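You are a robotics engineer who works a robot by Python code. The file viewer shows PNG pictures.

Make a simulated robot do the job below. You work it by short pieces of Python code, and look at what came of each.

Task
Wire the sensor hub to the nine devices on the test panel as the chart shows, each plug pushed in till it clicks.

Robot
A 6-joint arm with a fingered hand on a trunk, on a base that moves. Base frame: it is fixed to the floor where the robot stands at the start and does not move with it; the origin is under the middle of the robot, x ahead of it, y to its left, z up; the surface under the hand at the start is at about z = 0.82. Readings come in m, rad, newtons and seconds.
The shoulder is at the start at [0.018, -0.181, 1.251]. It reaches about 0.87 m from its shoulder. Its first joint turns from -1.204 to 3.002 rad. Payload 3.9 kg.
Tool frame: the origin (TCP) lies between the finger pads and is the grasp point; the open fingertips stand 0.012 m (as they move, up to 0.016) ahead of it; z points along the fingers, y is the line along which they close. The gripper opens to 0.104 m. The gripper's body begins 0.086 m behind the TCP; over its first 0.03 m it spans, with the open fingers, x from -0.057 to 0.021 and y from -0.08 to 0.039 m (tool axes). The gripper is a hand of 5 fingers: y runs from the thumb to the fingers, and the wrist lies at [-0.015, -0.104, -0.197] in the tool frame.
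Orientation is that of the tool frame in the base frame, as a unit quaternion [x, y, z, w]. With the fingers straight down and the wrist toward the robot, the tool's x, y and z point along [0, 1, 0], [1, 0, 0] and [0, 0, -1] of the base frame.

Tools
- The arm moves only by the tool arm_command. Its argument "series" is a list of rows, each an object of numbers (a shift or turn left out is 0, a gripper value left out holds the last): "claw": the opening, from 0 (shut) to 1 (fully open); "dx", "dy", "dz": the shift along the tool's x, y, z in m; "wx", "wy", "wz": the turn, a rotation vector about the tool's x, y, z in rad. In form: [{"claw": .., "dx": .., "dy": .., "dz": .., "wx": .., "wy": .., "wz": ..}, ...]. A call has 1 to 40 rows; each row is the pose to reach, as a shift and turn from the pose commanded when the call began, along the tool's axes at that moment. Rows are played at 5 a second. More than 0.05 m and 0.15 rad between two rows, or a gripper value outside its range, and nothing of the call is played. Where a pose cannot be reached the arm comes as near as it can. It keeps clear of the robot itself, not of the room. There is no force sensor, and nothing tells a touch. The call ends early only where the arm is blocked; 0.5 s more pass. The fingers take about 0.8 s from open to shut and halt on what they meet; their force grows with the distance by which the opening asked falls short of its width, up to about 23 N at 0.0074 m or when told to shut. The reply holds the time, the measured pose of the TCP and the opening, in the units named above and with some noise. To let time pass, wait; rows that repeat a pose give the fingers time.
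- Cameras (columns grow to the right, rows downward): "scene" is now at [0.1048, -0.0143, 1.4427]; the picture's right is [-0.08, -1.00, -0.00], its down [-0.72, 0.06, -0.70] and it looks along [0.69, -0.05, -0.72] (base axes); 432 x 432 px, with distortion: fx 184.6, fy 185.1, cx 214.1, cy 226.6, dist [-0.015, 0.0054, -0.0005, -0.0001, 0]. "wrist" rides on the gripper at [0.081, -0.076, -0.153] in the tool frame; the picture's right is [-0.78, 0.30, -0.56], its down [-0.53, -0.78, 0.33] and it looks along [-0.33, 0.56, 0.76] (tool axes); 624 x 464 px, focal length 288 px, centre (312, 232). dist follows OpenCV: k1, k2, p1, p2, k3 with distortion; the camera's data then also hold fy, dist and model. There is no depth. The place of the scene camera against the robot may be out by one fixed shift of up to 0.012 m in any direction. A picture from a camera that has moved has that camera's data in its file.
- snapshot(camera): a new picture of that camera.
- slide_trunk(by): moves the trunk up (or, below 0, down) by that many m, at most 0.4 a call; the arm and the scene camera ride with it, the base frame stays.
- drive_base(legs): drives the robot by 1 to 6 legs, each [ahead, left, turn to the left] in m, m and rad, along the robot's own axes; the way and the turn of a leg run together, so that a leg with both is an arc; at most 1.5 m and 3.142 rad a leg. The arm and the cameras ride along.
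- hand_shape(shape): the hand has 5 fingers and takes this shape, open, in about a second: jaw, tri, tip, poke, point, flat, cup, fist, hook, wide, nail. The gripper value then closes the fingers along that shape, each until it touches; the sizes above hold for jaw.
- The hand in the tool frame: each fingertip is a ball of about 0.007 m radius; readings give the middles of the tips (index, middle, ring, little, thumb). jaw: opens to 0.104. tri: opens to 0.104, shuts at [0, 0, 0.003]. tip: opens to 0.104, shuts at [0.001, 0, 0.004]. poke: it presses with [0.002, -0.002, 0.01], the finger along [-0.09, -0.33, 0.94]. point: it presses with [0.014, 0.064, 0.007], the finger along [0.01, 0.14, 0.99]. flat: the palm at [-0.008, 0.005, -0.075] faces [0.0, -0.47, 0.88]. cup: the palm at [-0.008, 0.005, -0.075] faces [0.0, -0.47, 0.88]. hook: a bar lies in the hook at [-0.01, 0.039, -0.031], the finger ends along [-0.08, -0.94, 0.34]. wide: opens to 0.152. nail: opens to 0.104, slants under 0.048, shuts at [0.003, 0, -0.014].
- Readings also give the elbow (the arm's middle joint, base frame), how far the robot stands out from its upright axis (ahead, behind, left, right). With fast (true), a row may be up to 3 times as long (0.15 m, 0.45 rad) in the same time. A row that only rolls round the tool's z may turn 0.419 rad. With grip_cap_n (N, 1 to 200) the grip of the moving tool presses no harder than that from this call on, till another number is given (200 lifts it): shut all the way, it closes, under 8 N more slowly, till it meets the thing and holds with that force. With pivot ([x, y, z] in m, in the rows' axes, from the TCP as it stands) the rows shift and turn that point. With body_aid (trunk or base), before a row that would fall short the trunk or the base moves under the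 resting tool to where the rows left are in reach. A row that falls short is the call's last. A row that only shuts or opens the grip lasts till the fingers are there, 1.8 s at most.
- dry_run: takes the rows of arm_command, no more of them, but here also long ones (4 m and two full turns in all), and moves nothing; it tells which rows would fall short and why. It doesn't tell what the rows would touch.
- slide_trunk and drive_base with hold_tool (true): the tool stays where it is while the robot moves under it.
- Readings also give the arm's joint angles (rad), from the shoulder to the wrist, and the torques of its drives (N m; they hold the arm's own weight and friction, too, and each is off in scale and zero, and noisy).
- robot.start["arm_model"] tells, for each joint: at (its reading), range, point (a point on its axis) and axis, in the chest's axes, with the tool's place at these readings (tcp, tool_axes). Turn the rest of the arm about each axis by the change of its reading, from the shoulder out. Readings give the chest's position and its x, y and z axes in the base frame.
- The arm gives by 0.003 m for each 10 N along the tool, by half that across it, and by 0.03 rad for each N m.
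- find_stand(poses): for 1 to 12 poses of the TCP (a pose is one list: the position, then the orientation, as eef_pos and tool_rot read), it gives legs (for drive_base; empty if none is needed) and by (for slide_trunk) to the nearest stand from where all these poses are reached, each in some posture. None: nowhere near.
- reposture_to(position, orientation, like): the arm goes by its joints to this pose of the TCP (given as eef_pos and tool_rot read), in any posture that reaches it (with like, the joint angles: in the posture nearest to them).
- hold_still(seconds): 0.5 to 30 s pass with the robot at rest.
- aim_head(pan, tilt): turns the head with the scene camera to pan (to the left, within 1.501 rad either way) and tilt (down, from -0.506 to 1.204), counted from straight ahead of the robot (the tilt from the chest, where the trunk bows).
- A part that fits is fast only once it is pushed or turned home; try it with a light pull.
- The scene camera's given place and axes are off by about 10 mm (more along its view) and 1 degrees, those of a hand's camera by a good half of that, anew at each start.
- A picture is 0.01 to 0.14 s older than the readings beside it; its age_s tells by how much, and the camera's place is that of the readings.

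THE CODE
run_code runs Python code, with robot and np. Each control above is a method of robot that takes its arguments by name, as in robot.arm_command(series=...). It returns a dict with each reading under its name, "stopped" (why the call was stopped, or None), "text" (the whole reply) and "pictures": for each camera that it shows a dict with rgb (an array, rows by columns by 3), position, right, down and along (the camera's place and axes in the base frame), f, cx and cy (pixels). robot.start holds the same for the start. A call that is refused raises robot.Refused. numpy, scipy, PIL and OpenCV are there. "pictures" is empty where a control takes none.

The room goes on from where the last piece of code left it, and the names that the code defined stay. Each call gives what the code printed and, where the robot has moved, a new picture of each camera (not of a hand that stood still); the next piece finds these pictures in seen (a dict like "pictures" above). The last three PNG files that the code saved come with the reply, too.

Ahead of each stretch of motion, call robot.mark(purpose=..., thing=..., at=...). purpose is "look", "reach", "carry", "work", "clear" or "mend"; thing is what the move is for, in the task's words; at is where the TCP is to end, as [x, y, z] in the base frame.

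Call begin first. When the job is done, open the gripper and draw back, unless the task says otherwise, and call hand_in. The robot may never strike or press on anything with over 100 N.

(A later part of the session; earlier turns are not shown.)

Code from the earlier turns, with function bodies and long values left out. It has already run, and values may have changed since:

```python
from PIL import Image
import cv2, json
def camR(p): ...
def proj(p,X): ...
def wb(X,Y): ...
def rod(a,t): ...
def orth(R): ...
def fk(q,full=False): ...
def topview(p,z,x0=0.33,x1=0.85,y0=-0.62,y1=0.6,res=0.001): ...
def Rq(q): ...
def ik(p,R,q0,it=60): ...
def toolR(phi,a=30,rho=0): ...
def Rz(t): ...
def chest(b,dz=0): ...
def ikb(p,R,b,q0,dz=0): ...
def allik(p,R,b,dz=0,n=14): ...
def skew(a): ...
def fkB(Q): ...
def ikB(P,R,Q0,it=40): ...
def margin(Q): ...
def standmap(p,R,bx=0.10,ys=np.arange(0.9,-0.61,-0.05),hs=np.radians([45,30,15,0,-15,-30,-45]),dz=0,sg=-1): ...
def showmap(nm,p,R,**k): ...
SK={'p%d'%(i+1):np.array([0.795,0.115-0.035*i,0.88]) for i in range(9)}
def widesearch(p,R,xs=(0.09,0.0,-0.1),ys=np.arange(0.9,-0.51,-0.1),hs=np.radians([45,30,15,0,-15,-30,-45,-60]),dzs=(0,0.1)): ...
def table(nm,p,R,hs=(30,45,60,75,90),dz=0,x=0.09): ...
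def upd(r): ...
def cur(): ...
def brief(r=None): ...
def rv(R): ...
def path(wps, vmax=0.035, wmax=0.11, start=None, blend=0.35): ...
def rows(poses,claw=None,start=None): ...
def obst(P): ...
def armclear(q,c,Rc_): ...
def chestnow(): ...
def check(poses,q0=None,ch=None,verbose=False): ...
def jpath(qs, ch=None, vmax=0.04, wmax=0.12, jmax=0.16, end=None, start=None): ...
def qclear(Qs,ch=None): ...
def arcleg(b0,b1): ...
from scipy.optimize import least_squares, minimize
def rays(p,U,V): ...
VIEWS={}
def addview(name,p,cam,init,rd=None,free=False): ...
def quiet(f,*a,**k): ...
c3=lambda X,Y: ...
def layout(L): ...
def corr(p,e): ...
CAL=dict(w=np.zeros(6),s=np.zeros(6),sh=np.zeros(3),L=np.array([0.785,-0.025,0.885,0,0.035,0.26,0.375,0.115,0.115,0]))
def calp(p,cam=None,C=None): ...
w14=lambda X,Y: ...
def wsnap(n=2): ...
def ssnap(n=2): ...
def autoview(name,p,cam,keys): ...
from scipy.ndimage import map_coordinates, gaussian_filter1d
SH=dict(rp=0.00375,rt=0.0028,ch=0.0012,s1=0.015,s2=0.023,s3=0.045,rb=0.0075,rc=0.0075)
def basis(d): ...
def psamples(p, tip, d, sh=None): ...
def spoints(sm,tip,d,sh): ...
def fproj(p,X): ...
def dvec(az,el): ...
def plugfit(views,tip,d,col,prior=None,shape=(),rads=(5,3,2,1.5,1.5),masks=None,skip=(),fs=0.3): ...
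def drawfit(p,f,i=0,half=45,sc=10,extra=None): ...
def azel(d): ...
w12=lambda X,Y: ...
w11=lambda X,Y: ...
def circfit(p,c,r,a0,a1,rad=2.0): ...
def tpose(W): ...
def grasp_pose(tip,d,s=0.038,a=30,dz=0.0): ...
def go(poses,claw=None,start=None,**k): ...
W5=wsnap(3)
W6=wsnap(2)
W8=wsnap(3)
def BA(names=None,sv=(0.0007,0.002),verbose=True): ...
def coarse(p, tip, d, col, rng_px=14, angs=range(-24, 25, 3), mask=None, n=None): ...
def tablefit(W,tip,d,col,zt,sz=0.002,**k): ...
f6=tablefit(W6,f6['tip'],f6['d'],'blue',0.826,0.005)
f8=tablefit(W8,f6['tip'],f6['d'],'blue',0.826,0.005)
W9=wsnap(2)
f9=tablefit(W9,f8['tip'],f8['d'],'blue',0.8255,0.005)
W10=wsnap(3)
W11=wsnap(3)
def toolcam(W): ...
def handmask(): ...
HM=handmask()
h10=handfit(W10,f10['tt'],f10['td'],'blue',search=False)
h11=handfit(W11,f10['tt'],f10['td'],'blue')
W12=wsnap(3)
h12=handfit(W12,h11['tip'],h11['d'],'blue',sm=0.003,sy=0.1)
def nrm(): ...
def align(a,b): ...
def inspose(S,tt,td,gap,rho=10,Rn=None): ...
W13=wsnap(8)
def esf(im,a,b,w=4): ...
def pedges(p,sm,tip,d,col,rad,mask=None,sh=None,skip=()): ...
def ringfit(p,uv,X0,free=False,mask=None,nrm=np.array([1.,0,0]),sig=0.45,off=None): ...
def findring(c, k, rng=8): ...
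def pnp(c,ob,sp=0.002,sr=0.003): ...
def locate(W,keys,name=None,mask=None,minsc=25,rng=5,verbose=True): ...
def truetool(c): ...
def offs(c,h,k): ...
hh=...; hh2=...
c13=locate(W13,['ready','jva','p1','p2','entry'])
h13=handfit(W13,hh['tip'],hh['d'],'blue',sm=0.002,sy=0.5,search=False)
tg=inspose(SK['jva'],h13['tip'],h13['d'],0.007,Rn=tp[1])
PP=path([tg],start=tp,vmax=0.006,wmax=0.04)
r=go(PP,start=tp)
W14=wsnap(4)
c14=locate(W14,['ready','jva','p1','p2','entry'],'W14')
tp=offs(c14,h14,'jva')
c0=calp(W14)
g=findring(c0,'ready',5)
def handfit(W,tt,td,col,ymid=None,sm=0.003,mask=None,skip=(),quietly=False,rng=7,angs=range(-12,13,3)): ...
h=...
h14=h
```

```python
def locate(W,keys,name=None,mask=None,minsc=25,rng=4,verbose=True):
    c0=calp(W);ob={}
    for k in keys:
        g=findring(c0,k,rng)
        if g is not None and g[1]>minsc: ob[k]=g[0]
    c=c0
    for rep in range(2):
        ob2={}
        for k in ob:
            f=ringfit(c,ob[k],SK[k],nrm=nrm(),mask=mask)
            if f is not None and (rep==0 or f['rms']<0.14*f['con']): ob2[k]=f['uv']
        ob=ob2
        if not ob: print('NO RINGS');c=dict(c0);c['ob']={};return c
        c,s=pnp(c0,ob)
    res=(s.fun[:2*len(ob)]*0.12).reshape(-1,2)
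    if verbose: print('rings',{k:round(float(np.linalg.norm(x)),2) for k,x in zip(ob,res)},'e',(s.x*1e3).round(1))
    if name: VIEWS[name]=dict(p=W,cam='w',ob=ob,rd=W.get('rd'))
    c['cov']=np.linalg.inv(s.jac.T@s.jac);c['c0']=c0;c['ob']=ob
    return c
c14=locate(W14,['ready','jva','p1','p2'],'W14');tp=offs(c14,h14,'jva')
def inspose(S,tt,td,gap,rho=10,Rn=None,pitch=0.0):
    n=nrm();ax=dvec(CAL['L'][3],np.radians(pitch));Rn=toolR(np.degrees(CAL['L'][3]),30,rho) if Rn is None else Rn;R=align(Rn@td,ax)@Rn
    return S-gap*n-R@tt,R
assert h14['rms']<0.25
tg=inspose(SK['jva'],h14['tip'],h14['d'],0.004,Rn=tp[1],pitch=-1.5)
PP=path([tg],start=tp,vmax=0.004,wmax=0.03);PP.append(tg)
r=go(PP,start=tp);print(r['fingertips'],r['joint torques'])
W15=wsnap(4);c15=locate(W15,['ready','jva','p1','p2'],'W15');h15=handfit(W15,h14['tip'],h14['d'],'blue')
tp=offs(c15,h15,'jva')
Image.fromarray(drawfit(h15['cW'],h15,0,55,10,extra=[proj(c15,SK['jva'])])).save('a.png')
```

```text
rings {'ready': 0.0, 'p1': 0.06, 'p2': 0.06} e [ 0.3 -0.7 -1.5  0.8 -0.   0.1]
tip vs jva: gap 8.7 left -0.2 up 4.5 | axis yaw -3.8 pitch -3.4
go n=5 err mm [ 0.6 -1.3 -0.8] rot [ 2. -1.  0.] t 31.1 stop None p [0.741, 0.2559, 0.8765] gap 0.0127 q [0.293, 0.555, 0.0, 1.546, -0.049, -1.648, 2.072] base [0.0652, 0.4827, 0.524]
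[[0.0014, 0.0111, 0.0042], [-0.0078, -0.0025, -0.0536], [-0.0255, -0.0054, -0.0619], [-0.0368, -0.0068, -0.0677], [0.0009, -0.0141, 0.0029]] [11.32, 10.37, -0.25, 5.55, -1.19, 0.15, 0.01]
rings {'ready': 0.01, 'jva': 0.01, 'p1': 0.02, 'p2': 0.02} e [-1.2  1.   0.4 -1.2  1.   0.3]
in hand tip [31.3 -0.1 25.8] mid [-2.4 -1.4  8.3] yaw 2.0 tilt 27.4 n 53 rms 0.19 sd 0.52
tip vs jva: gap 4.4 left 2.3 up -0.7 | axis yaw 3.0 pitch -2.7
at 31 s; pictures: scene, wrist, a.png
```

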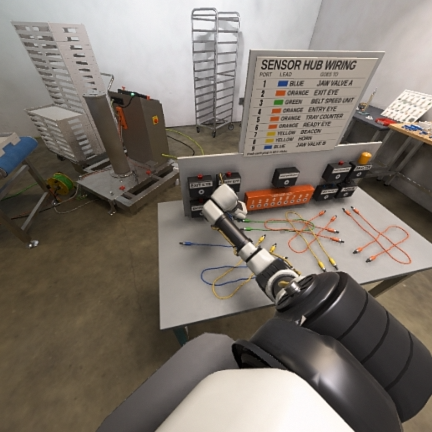

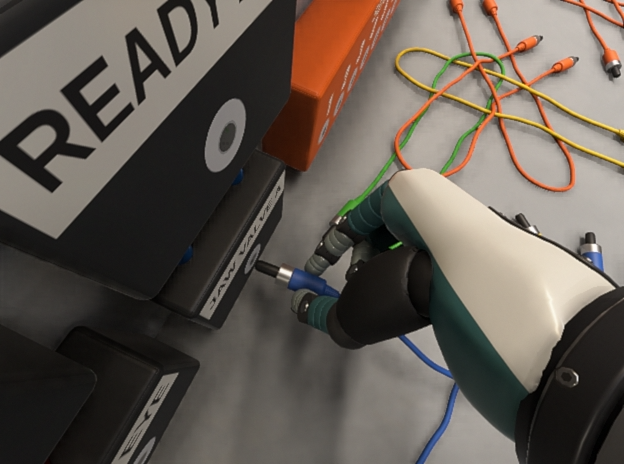

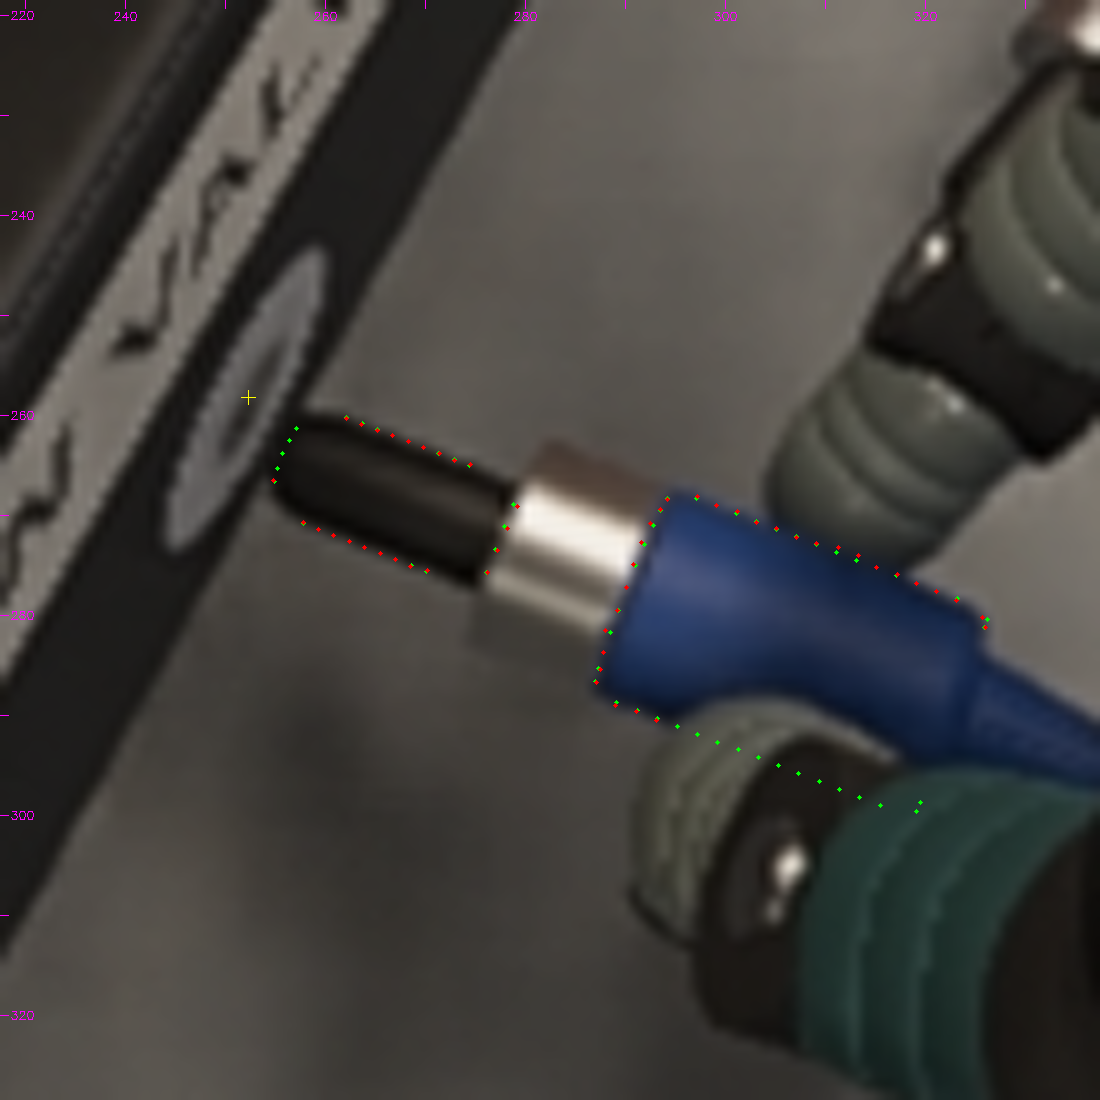

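```python
robot.mark(purpose='work',thing='blue plug into jaw valve A',at=[0.762,0.255,0.877])
n=nrm();e1=np.cross([0,0,1.],n);p0,R0=tp
sft=-0.0021*e1+np.array([0,0,0.0004])
PP=[(p0+sft+0.0005*n,R0),(p0+sft+0.002*n,R0),(p0+sft+0.0045*n,R0),(p0+sft+0.0075*n,R0)]
r=go(PP,start=tp);print(r['fingertips'],r['joint torques'])
W16=wsnap(4);c16=locate(W16,['ready','p1','p2']);h16=handfit(W16,h15['tip'],h15['d'],'blue',skip=('tip',))
tp=offs(c16,h16,'jva')
Image.fromarray(drawfit(h16['cW'],h16,0,55,10,extra=[proj(c16,SK['jva'])])).save('a.png')
```

```text
go n=4 err mm [ 1.4 -1.3 -1.6] rot [1. 0. 2.] t 32.3 stop None p [0.7481, 0.2542, 0.8775] gap 0.0121 q [0.318, 0.557, 0.0, 1.51, -0.047, -1.635, 2.059] base [0.0652, 0.4826, 0.524]
[[0.0014, 0.0111, 0.0042], [-0.0078, -0.0025, -0.0536], [-0.0255, -0.0054, -0.0619], [-0.0368, -0.0068, -0.0677], [0.0005, -0.0144, 0.0024]] [13.39, 11.04, -0.07, 5.78, -1.43, 0.73, 0.21]
rings {'ready': 0.0, 'p2': 0.0} e [-1.6 -0.1 -0.3  0.  -0.4 -0.1]
in hand tip [28.  -0.3 27.5] mid [-5.7 -0.1 10. ] yaw -0.3 tilt 27.5 n 50 rms 0.18 sd 0.99
tip vs jva: gap 0.2 left 0.2 up -2.1 | axis yaw 5.3 pitch -2.4
at 32 s; pictures: scene, wrist, a.png
```

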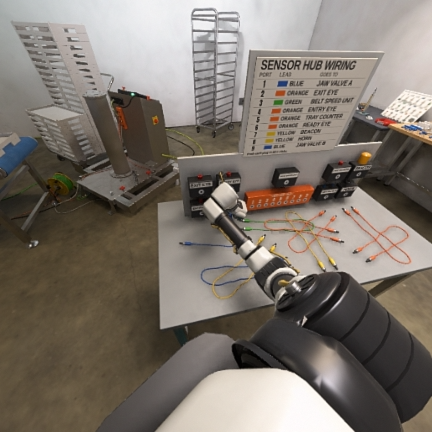

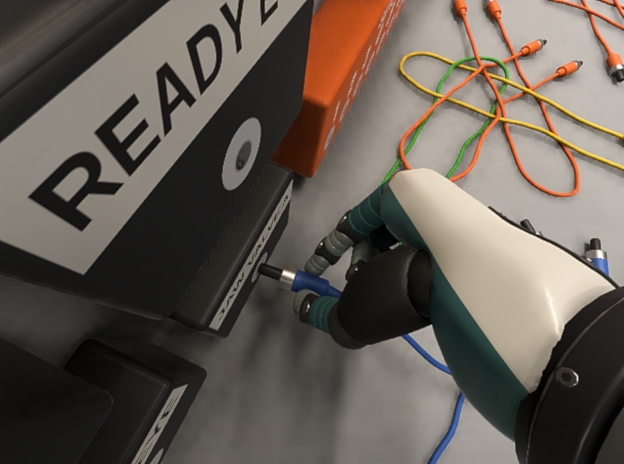

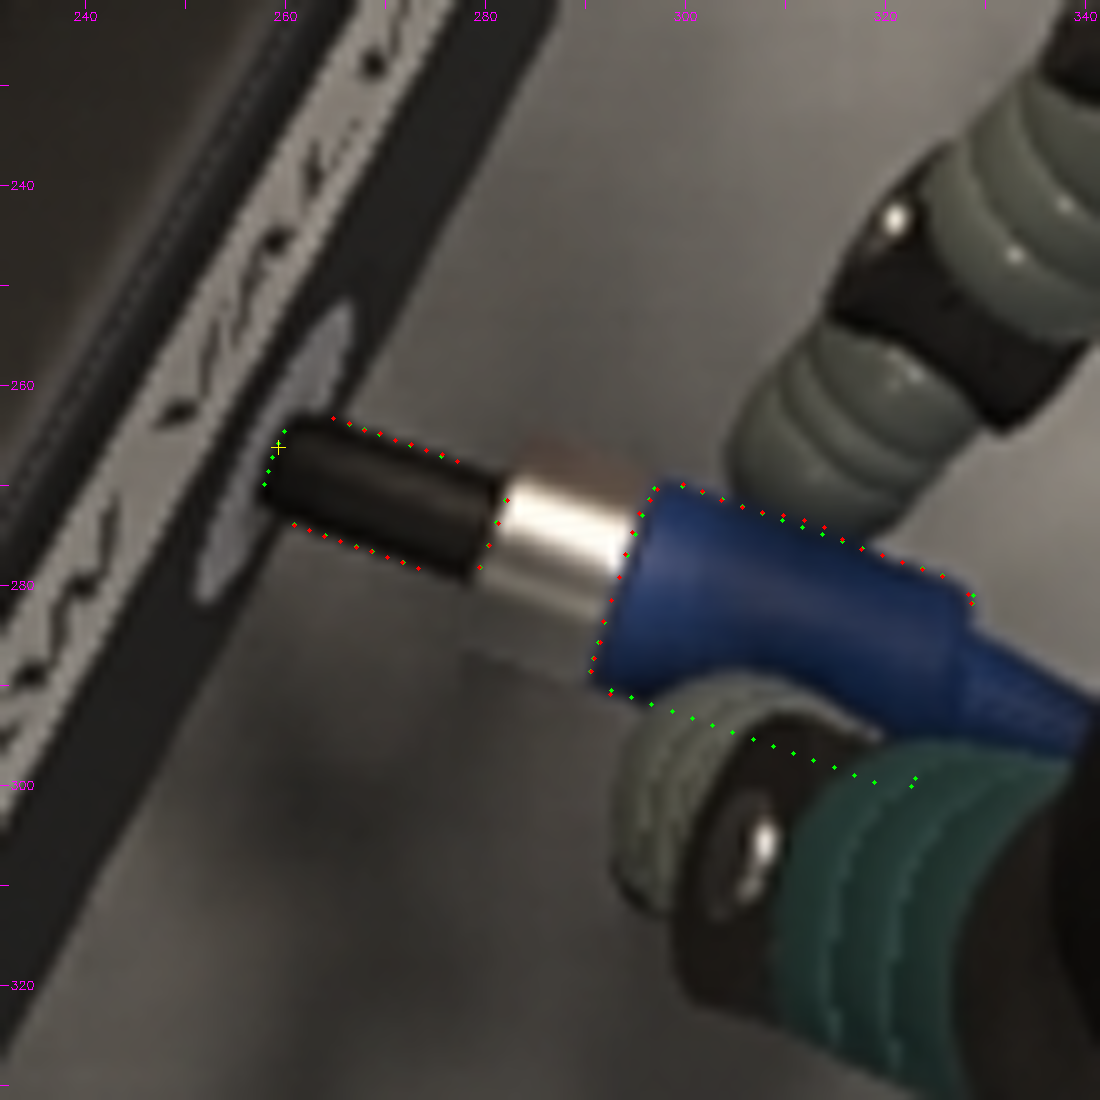

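```python
robot.mark(purpose='mend',thing='blue plug into jaw valve A',at=[0.745,0.255,0.879])
p0,R0=tp
r=go([(p0-0.002*n,R0),(p0-0.003*n+[0,0,0.002],R0),(p0-0.003*n+[0,0,0.002],R0)],start=tp);print(r['fingertips'],r['joint torques'])
W17=wsnap(4);c17=locate(W17,['ready','p1','p2']);h17=handfit(W17,h16['tip'],h16['d'],'blue')
tp=offs(c17,h17,'jva')
Image.fromarray(drawfit(h17['cW'],h17,0,50,13,extra=[proj(c17,SK['jva'])])).save('a.png')
```

```text
go n=3 err mm [-0.8 -4.3  0.3] rot [ 2. -2.  1.] t 33.5 stop None p [0.7464, 0.2566, 0.8787] gap 0.0119 q [0.311, 0.557, 0.0, 1.529, -0.047, -1.644, 2.065] base [0.0653, 0.4827, 0.524]
[[0.0013, 0.0118, 0.0042], [-0.008, -0.0027, -0.0563], [-0.0255, -0.0039, -0.0633], [-0.0359, -0.0071, -0.0697], [0.0019, -0.0142, 0.003]] [13.03, 10.4, 0.04, 5.49, -1.22, 0.1, 0.06]
rings {'ready': 0.0, 'p1': 0.03, 'p2': 0.03} e [-0.2  0.2 -0.2 -0.7  1.   0.5]
in hand tip [31.   3.2 24.5] mid [-3.8 -0.7  9.8] yaw 5.9 tilt 22.9 n 57 rms 0.19 sd 0.37
tip vs jva: gap -0.1 left -2.9 up 2.3 | axis yaw -1.6 pitch 1.1
at 33 s; pictures: scene, wrist, a.png
```

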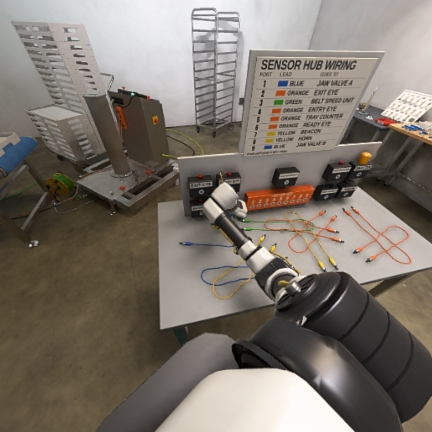

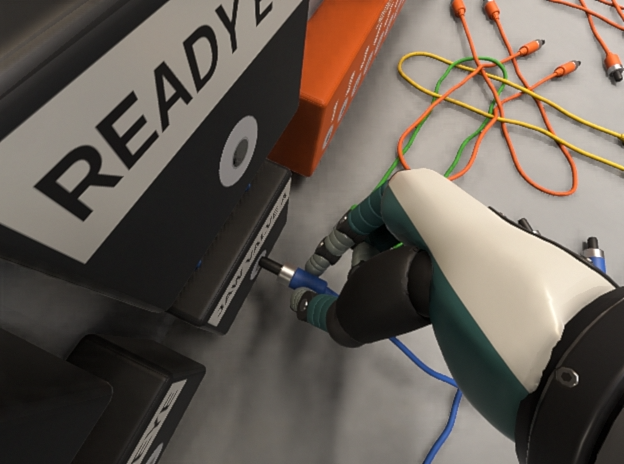

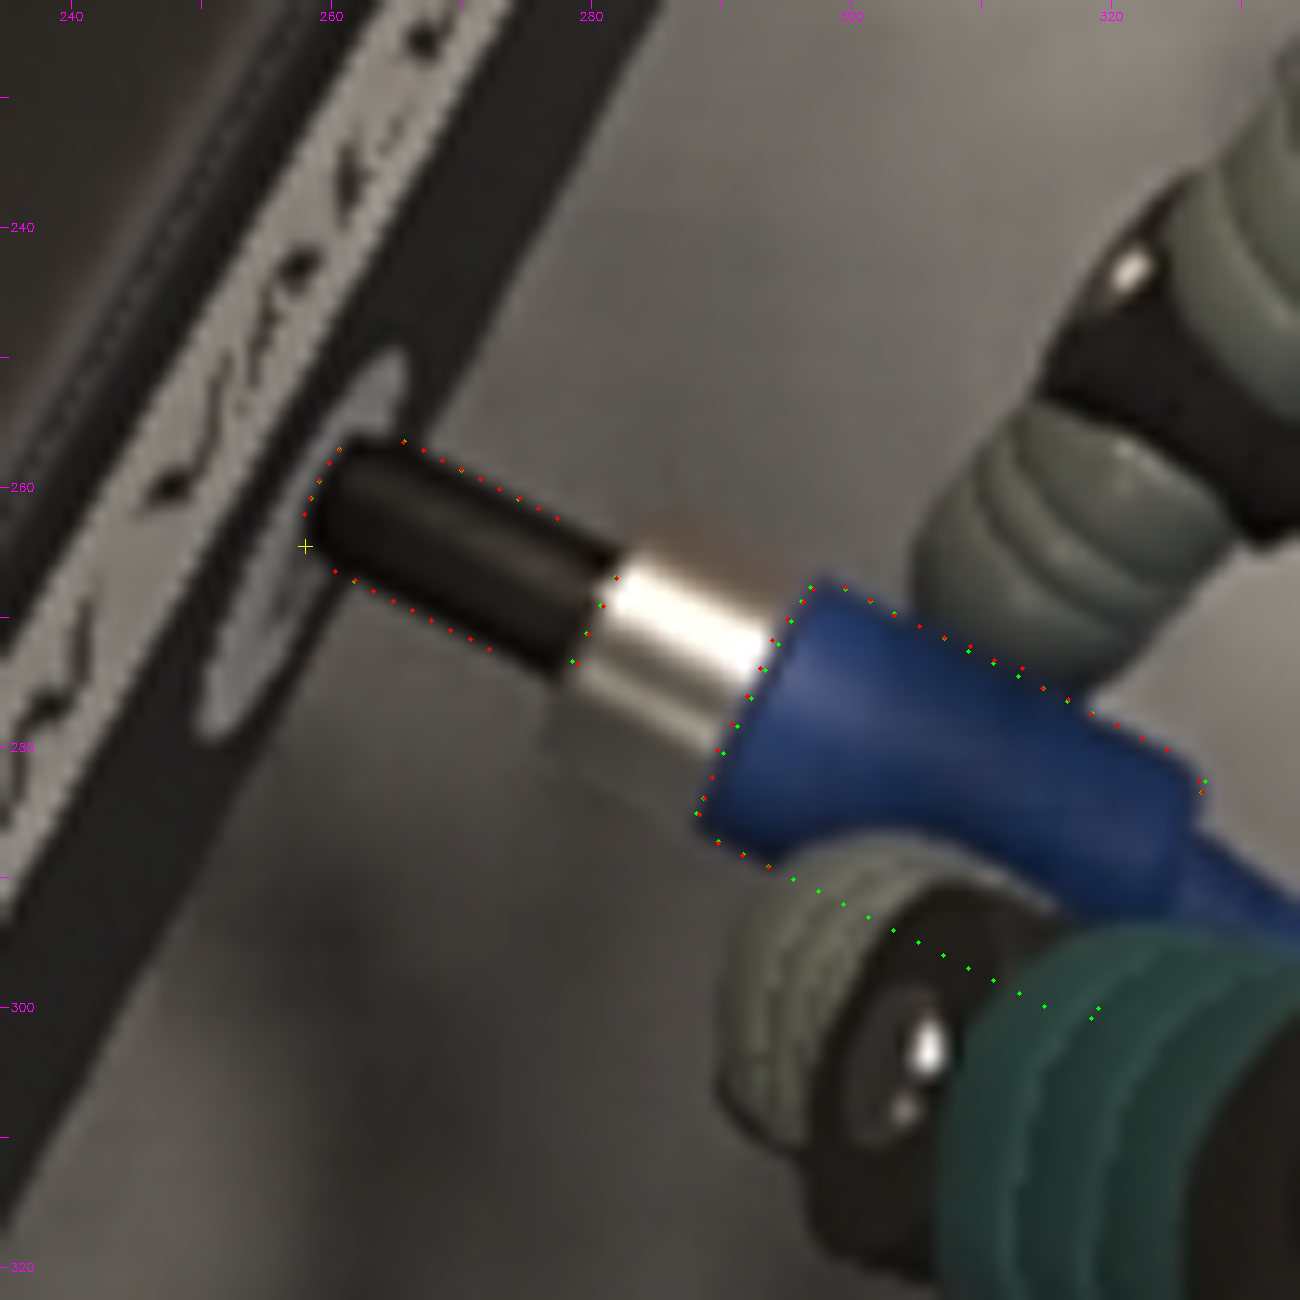

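```python
p0,R0=tp;sft=0.003*e1+np.array([0,0,-0.0015])
r=go([(p0+sft*0.5,R0),(p0+sft+0.0005*n,R0),(p0+sft+0.0015*n,R0),(p0+sft+0.0025*n,R0)],start=tp);print(r['fingertips'],r['joint torques'])
W18=wsnap(4);c18=locate(W18,['ready','p1','p2']);h18=handfit(W18,h17['tip'],h17['d'],'blue')
tp=offs(c18,h18,'jva');print('hand moved',(tp[0]-p0)*1e3)
Image.fromarray(drawfit(h18['cW'],h18,0,50,13,extra=[proj(c18,SK['jva'])])).save('a.png')
```

```text
go n=4 err mm [ 2.5 -1.6 -1.5] rot [ 1. -0. -1.] t 34.5 stop None p [0.747, 0.2579, 0.878] gap 0.0122 q [0.318, 0.548, 0.0, 1.518, -0.058, -1.642, 2.059] base [0.0652, 0.4826, 0.524]
[[0.001, 0.0109, 0.004], [-0.008, -0.0027, -0.0563], [-0.0255, -0.0039, -0.0633], [-0.0358, -0.0071, -0.0684], [0.0007, -0.0145, 0.0036]] [13.24, 9.34, -0.33, 5.57, -1.44, 0.57, 0.16]
rings {'ready': 0.01, 'p1': 0.07, 'p2': 0.05} e [-1.2 -0.6 -0.4  0.3  1.2  0.3]
in hand tip [30.6  3.2 24.2] mid [-4.3 -0.9  9.6] yaw 6.1 tilt 22.7 n 57 rms 0.20 sd 0.36
tip vs jva: gap -0.4 left -1.1 up 1.0 | axis yaw -1.9 pitch 1.1
hand moved [ 0.8018  1.8533 -1.2905]
at 35 s; pictures: scene, wrist, a.png
```

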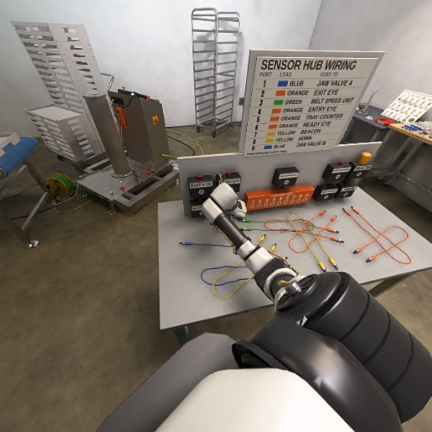

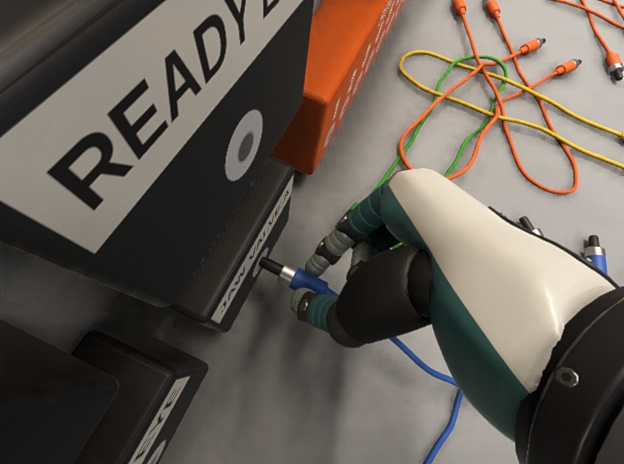

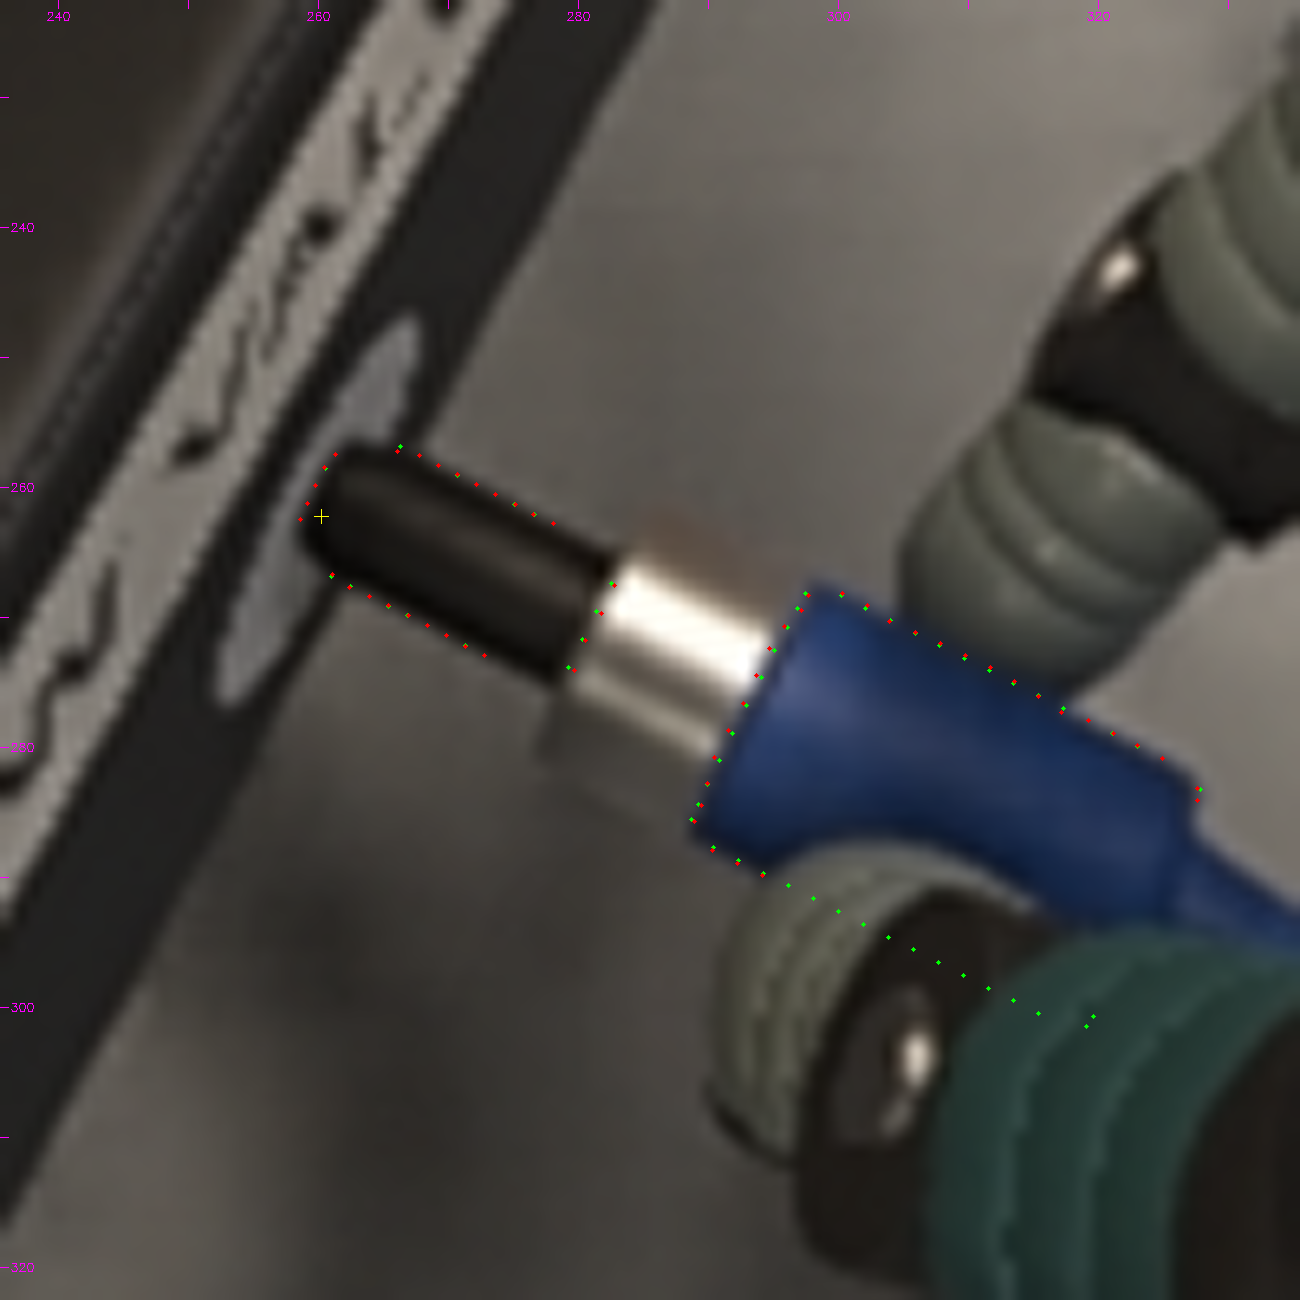

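```python
p0,R0=tp;sft=0.0013*e1+np.array([0,0,-0.0009])
r=go([(p0+sft,R0),(p0+sft+0.001*n,R0),(p0+sft+0.002*n,R0),(p0+sft+0.003*n,R0)],start=tp);print(r['fingertips'],r['joint torques'])
W19=wsnap(4);c19=locate(W19,['ready','p1','p2']);h19=handfit(W19,h18['tip'],h18['d'],'blue',skip=('tip',),sm=0.0005)
tp=offs(c19,h19,'jva');print('hand moved',(tp[0]-p0)*1e3)
Image.fromarray(drawfit(h19['cW'],h19,0,50,13,extra=[proj(c19,SK['jva'])])).save('a.png')
```

```text
go n=4 err mm [ 1.6 -1.6 -0.2] rot [2. 5. 2.] t 35.7 stop None p [0.7492, 0.2581, 0.876] gap 0.0107 q [0.33, 0.539, 0.0, 1.501, -0.066, -1.637, 2.056] base [0.0652, 0.4826, 0.524]
[[0.001, 0.0109, 0.004], [-0.0084, -0.0017, -0.0581], [-0.0246, -0.0039, -0.0653], [-0.0376, -0.0047, -0.0699], [0.001, -0.0134, 0.0019]] [14.65, 9.62, 0.0, 6.59, -1.48, 1.44, 0.16]
rings {'ready': 0.01, 'p1': 0.08, 'p2': 0.06} e [ 0.2 -0.2 -0.1 -1.1 -1.7 -0.5]
in hand tip [29.7  3.5 22.4] mid [-6.1 -0.4 10.2] yaw 5.9 tilt 18.8 n 51 rms 0.20 sd 1.04
tip vs jva: gap -0.1 left -0.1 up 1.5 | axis yaw -2.4 pitch 4.9
hand moved [ 1.1528  1.6777 -0.6703]
at 36 s; pictures: scene, wrist, a.png
```

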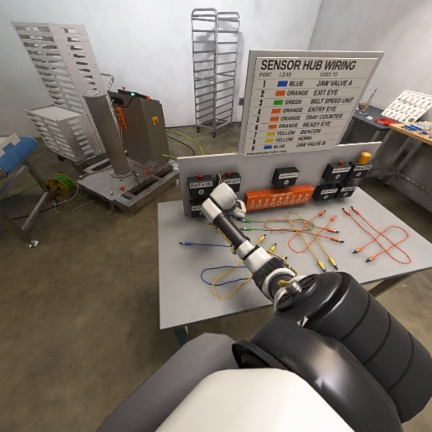

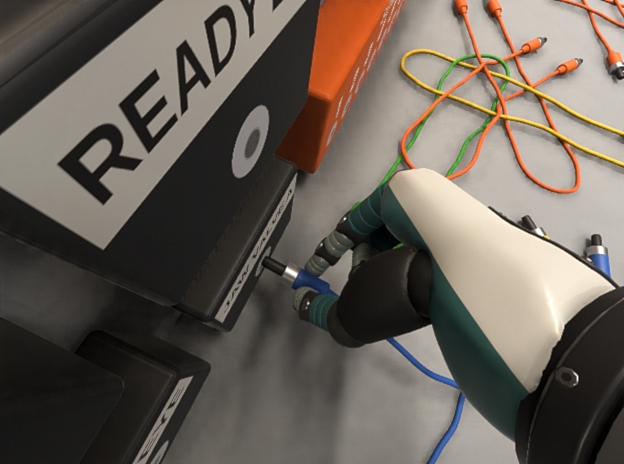

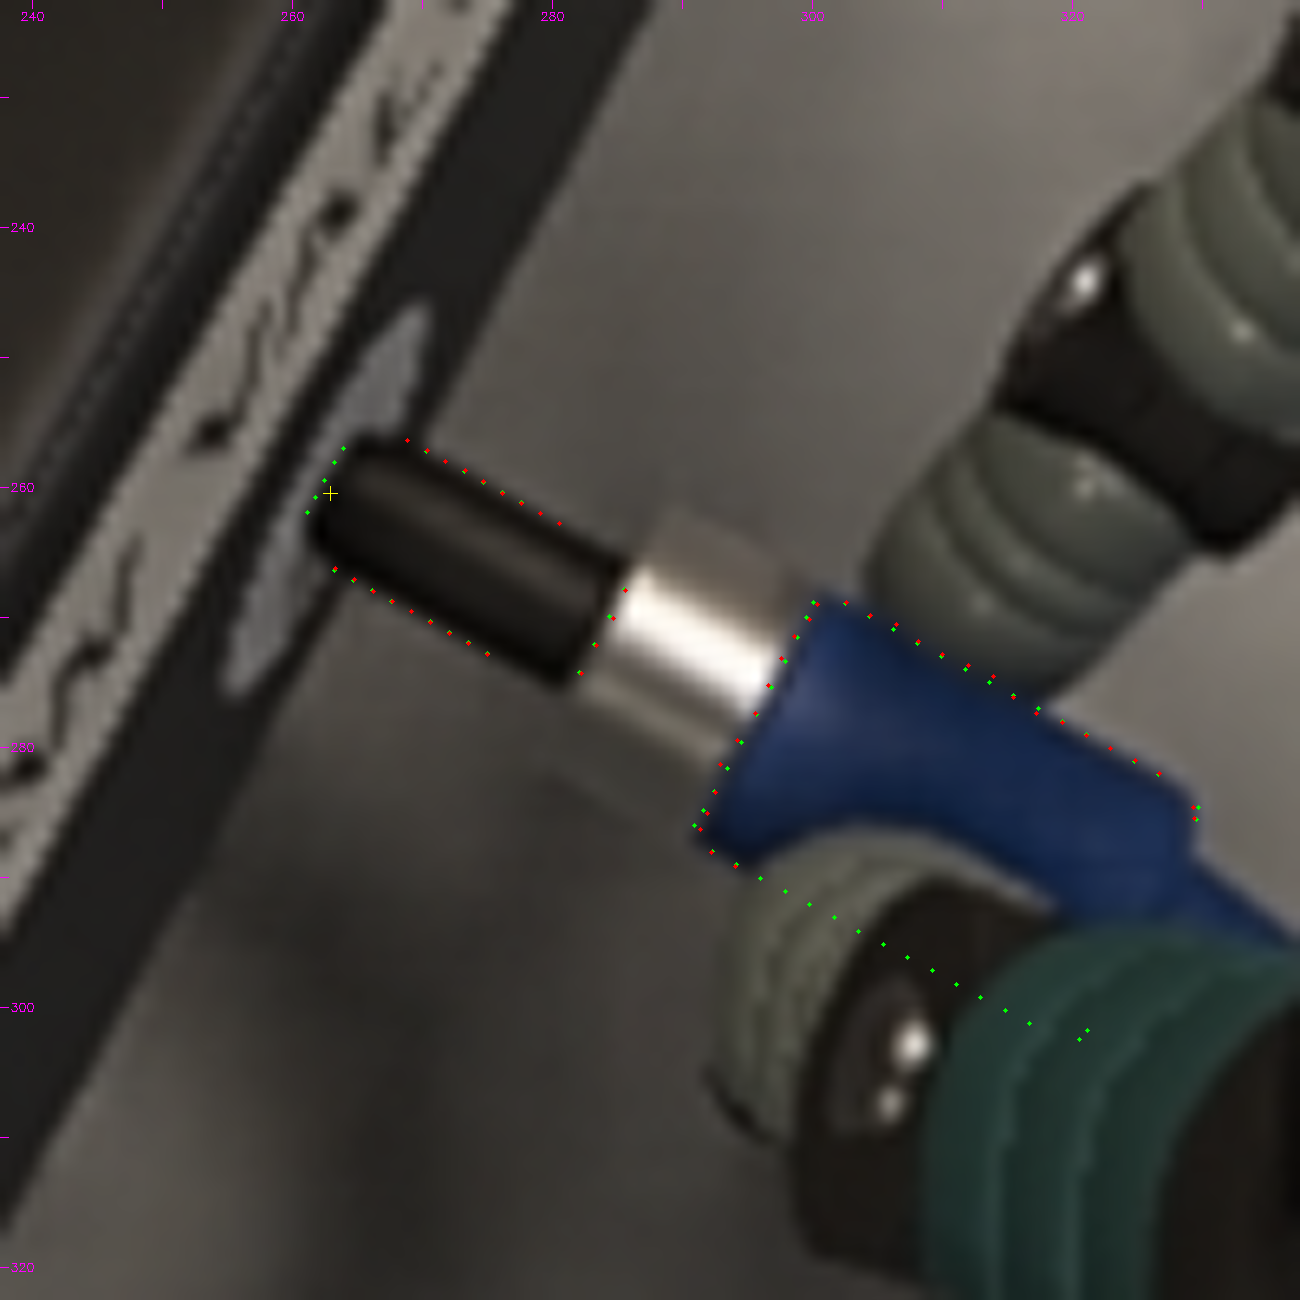

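```python
p0,R0=tp
Rd=toolR(8,23,0);mid=h19['mid'];pd=np.array([0.705,0.285,0.8255])-Rd@mid
PP=path([(p0-0.014*n,R0),(pd+[0,0,0.012],Rd)],start=tp,vmax=0.014,wmax=0.06)+[(pd+[0,0,0.005],Rd),(pd+[0,0,0.001],Rd)]
print(check(PP));r=go(PP,start=tp);print(r['fingertips'],r['joint torques'])
W20=wsnap(3);c20=locate(W20,['ready','jva','entry','p1','p2'],'W20');h20=handfit(W20,h19['tip'],h19['d'],'blue')
tp=truetool(c20);print(tp[0]+tp[1]@h20['mid'],azel(tp[1]@h20['d']))
Image.fromarray(drawfit(h20['cW'],h20,0,50,10)).save('a.png')
```

```text
{'ok': True, 'marg': np.float64(0.36), 'step': np.float64(0.09), 'arm': np.float64(0.074), 'hand': np.float64(0.004), 'q': array([ 0.25,  0.37,  0.  ,  1.5 , -0.38, -1.6 ,  2.  ])}
go n=8 err mm [-3.1 -1.4  1.2] rot [6. 0. 0.] t 37.7 stop None p [0.7097, 0.2863, 0.8371] gap 0.0103 q [0.257, 0.353, 0.0, 1.501, -0.4, -1.611, 1.993] base [0.0652, 0.4826, 0.524]
[[0.001, 0.0109, 0.004], [-0.0094, -0.0025, -0.0557], [-0.0252, -0.005, -0.0625], [-0.0374, -0.0063, -0.0677], [0.002, -0.0143, 0.0038]] [11.76, 6.79, -0.14, 5.95, -1.24, 0.11, 0.03]
rings {'jva': 0.02, 'entry': 0.0, 'p1': 0.02, 'p2': 0.02} e [-1.1  0.5 -1.4  0.3  0.5  1. ]
in hand tip [30.5  3.3 24.9] mid [-5.  -0.3 11.9] yaw 5.4 tilt 20.2 n 55 rms 0.24 sd 0.46
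[0.7099 0.2853 0.8248] [2.5 2.9]
at 38 s; pictures: scene, wrist, a.png
```

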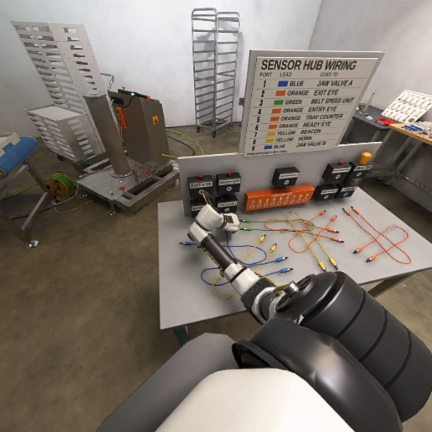

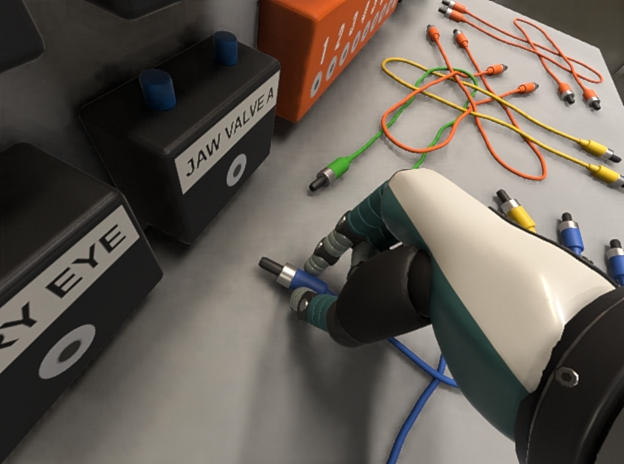

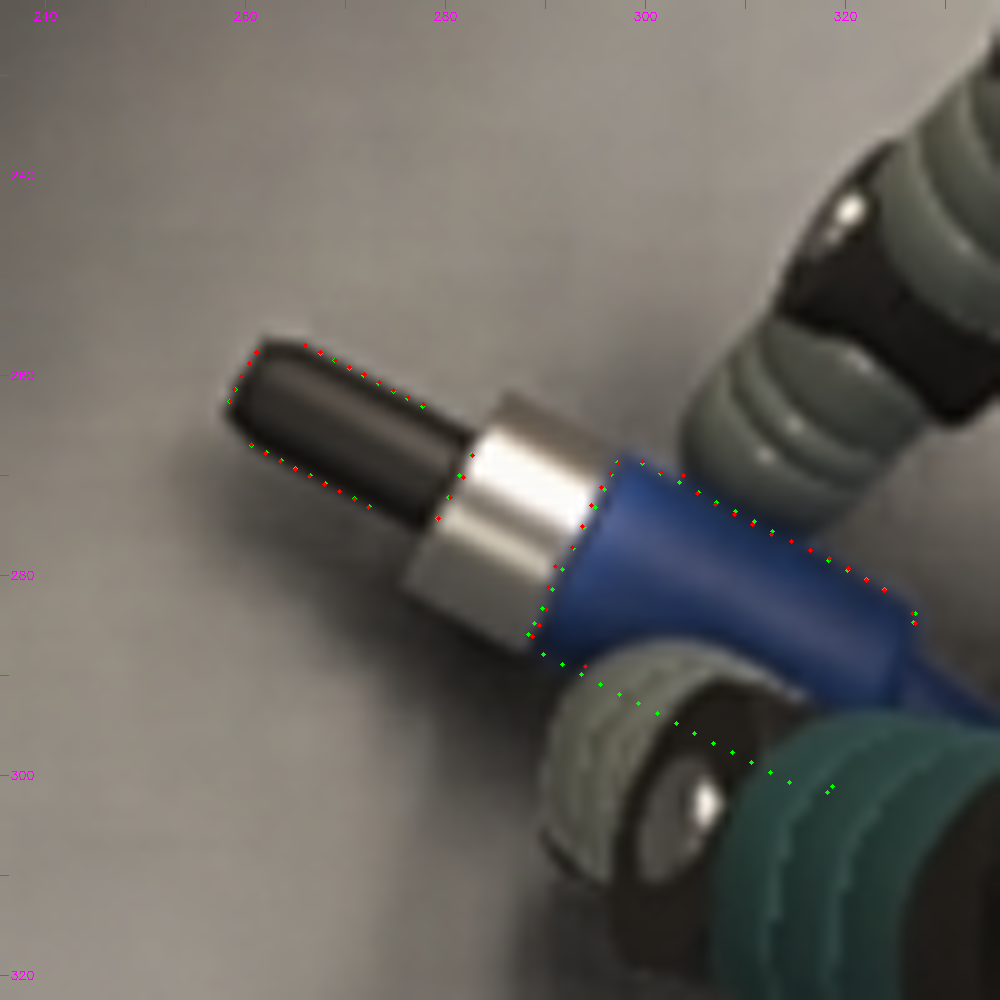

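```python
p0,R0=tp;R1=toolR(3,30,0)
r=go([(p0,R0),(p0+[0,0,0.008],R0),(p0+[0,0,0.02],toolR(6,26,0)),(p0+[-0.003,0,0.028],R1)],claw=[0.28,0.3,0.3,0.3],start=tp)
r=upd(robot.hand_shape(shape='nail'));print(r['fingertips'],r['finger_gap'])
r=upd(robot.arm_command(series=[dict(claw=0.25)]));print(r['fingertips'],r['finger_gap'])
W21=wsnap(3)
f21=tablefit(W21,[0.748,0.287,0.8245],dvec(0.05,0),'blue',0.8245)
Image.fromarray(drawfit(f21['cW'],f21,0,70,8)).save('a.png')
```

```text
go n=4 err mm [ 2.  -0.9  0.3] rot [ 2. -1. -0.] t 39.8 stop None p [0.7049, 0.2859, 0.8654] gap 0.033 q [0.227, 0.349, 0.0, 1.592, -0.457, -1.646, 2.108] base [0.0652, 0.4827, 0.524]
[[0.0005, 0.057, 0.0035], [-0.0094, -0.0029, -0.0479], [-0.0251, -0.0067, -0.0548], [-0.0356, -0.0083, -0.0623], [0.0003, -0.0583, 0.0021]] 0.1014
[[0.0017, 0.0203, -0.0135], [-0.0094, -0.0029, -0.0479], [-0.0251, -0.0067, -0.0548], [-0.0356, -0.0083, -0.0623], [0.0022, -0.0203, -0.0147]] 0.0264
plug [0.7488 0.2835 0.8224] [-9.9 -0.8] n 57 rms 0.21 sc 2107 | in tool mid [-15.3  -6.3  39.6] [0.837 0.224 0.498]
at 43 s; pictures: scene, wrist, a.png
```

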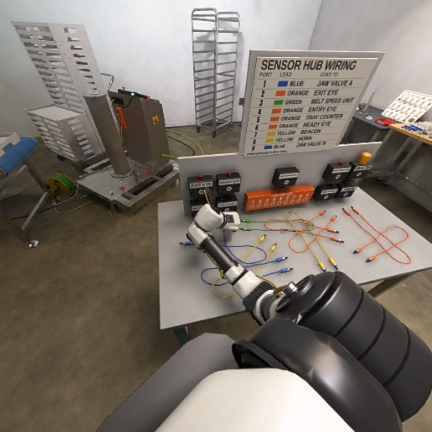

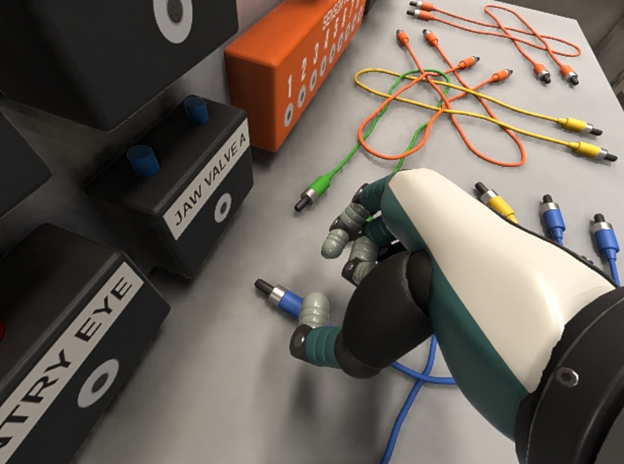

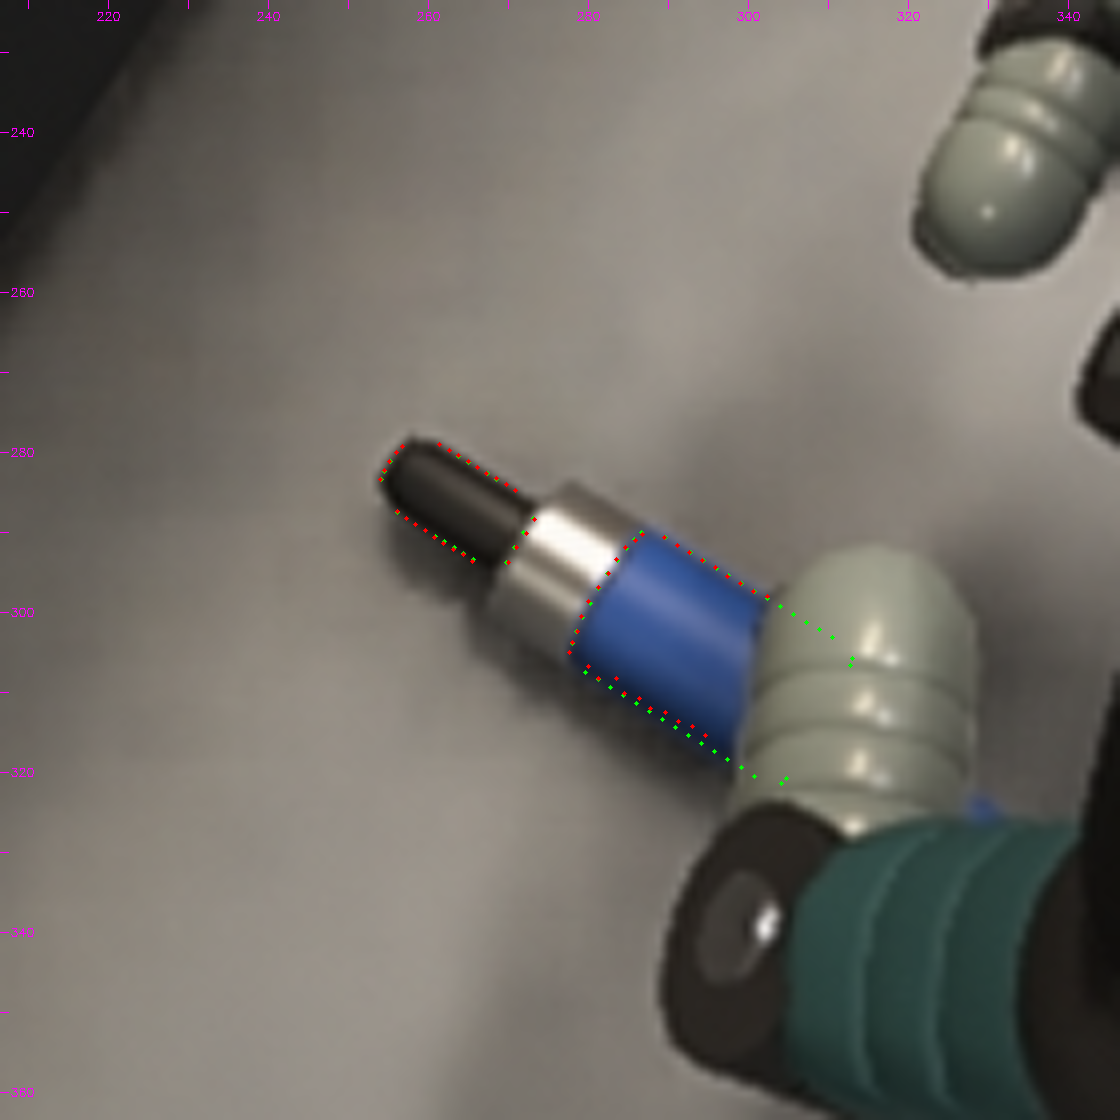

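```python
def tablefit(c,tip,d,col,zt,sz=0.002,mask=None,rng_px=14,angs=range(-24,25,3),sel=0.015,skip=()):
    t,dd,sc=coarse(c,np.array(tip),np.array(d),col,rng_px,angs)
    pri=lambda w:(lambda t,d:[(t[2]-0.03*d[2]-zt)/(sz*w),(d[2]+0.02)/(sel*w)])
    f=plugfit([c],t,dd,col,prior=pri(0.2),rads=(2,1.5),masks=[mask],skip=skip)
    f=plugfit([c],f['tip'],f['d'],col,prior=pri(1),rads=(1.5,1.5),masks=[mask],skip=skip);f['cW']=c
    tp=truetool(c);f['tt']=tp[1].T@(f['tip']-tp[0]);f['td']=tp[1].T@f['d'];f['tp']=tp
    print('plug',f['tip'],'z30 %.4f'%(f['tip'][2]-0.03*f['d'][2]),azel(f['d']),'n',f['n'],'rms %.2f'%f['rms'],'sc %d'%sc,'| in tool mid',((f['tt']-0.038*f['td'])*1e3).round(1),f['td'].round(3));return f
for W,f in[(W5,f6),(W6,f6),(W8,f8),(W9,f9)]:
    tablefit(locate(W,['entry','jva'],verbose=False),f['tip'],f['d'],'blue',0.8245,0.01,rng_px=6,angs=(-3,0,3))
c21=locate(W21,['ready','jva','entry','p1','p2'],'W21')
f21=tablefit(c21,f21['tip'],f21['d'],'blue',0.8245,0.01,rng_px=6,angs=(-3,0,3))
```

```text
plug [0.6096 0.5095 0.8248] z30 0.8258 [74.4 -2. ] n 65 rms 0.27 sc 2305 | in tool mid [-10.1  -2.6  20.8] [0.85  0.026 0.526]
plug [0.61   0.5097 0.824 ] z30 0.8248 [74.9 -1.5] n 66 rms 0.09 sc 2493 | in tool mid [-2.2  0.1  8. ] [0.848 0.007 0.53 ]
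plug [0.6094 0.5111 0.8243] z30 0.8251 [78.4 -1.6] n 67 rms 0.10 sc 2337 | in tool mid [-1.   1.7  9.1] [ 0.848 -0.055  0.527]
plug [0.6101 0.5111 0.8248] z30 0.8255 [77.3 -1.3] n 67 rms 0.11 sc 2400 | in tool mid [-1.3 -1.6  6.3] [0.852 0.026 0.524]
rings {'ready': 0.05, 'jva': 0.16, 'entry': 0.06, 'p1': 0.04, 'p2': 0.03} e [-0.2 -0.  -0.5 -2.7  1.1 -1.5]
plug [0.7483 0.2844 0.823 ] z30 0.8235 [-10.1  -0.9] n 57 rms 0.14 sc 2091 | in tool mid [-15.1  -6.6  39.2] [0.837 0.227 0.498]
at 43 s; pictures: none, as the robot has not moved
```

```python
PINCH=np.array([0.002,-0.0005,-0.0141])
gp,gR=grasp_pose(f21['tip'],f21['d'],s=0.039,a=31,dz=-0.0003);tp=f21['tp']
PP=path([(gp+[0,0,0.015],gR),(gp,gR)],start=tp,vmax=0.014,wmax=0.07)+[(gp,gR)];print(check(PP))
r=go(PP,start=tp);print(r['fingertips'],r['joint torques'])
W22=wsnap(3);c22=locate(W22,['jva','entry','p1','p2'],'W22')
f22=tablefit(c22,f21['tip'],f21['d'],'blue',0.824,0.003,rng_px=8,angs=(-6,-3,0,3,6));print((f22['tp'][0]-gp)*1e3)
Image.fromarray(drawfit(c22,f22,0,60,9)).save('a.png')
```

```text
{'ok': True, 'marg': np.float64(0.37), 'step': np.float64(0.08), 'arm': np.float64(0.058), 'hand': np.float64(-0.002), 'q': array([ 0.35,  0.26,  0.  ,  1.24, -0.57, -1.59,  2.37])}
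go n=7 err mm [-1.3 -1.4 -3.4] rot [-3. -8.  4.] t 44.4 stop None p [0.7166, 0.2912, 0.8136] gap 0.0264 q [0.347, 0.253, 0.0, 1.264, -0.585, -1.597, 2.363] base [0.0652, 0.4826, 0.524]
[[0.0017, 0.0203, -0.0135], [-0.0089, -0.0033, -0.0483], [-0.0251, -0.0067, -0.0548], [-0.0356, -0.0083, -0.0623], [0.0022, -0.0203, -0.0147]] [11.09, 4.79, -0.28, 4.76, -0.51, -0.02, -0.07]
rings {'jva': 0.04, 'entry': 0.01, 'p1': 0.01, 'p2': 0.04} e [-1.1  1.2 -0.6  3.   0.7  0.9]
plug [0.7467 0.2859 0.8331] z30 0.8327 [-15.7   0.7] n 64 rms 0.42 sc 2136 | in tool mid [  3.6  -4.6 -19.9] [0.855 0.102 0.508]
[1.2109 0.6271 3.5171]
at 45 s; pictures: scene, wrist, a.png
```

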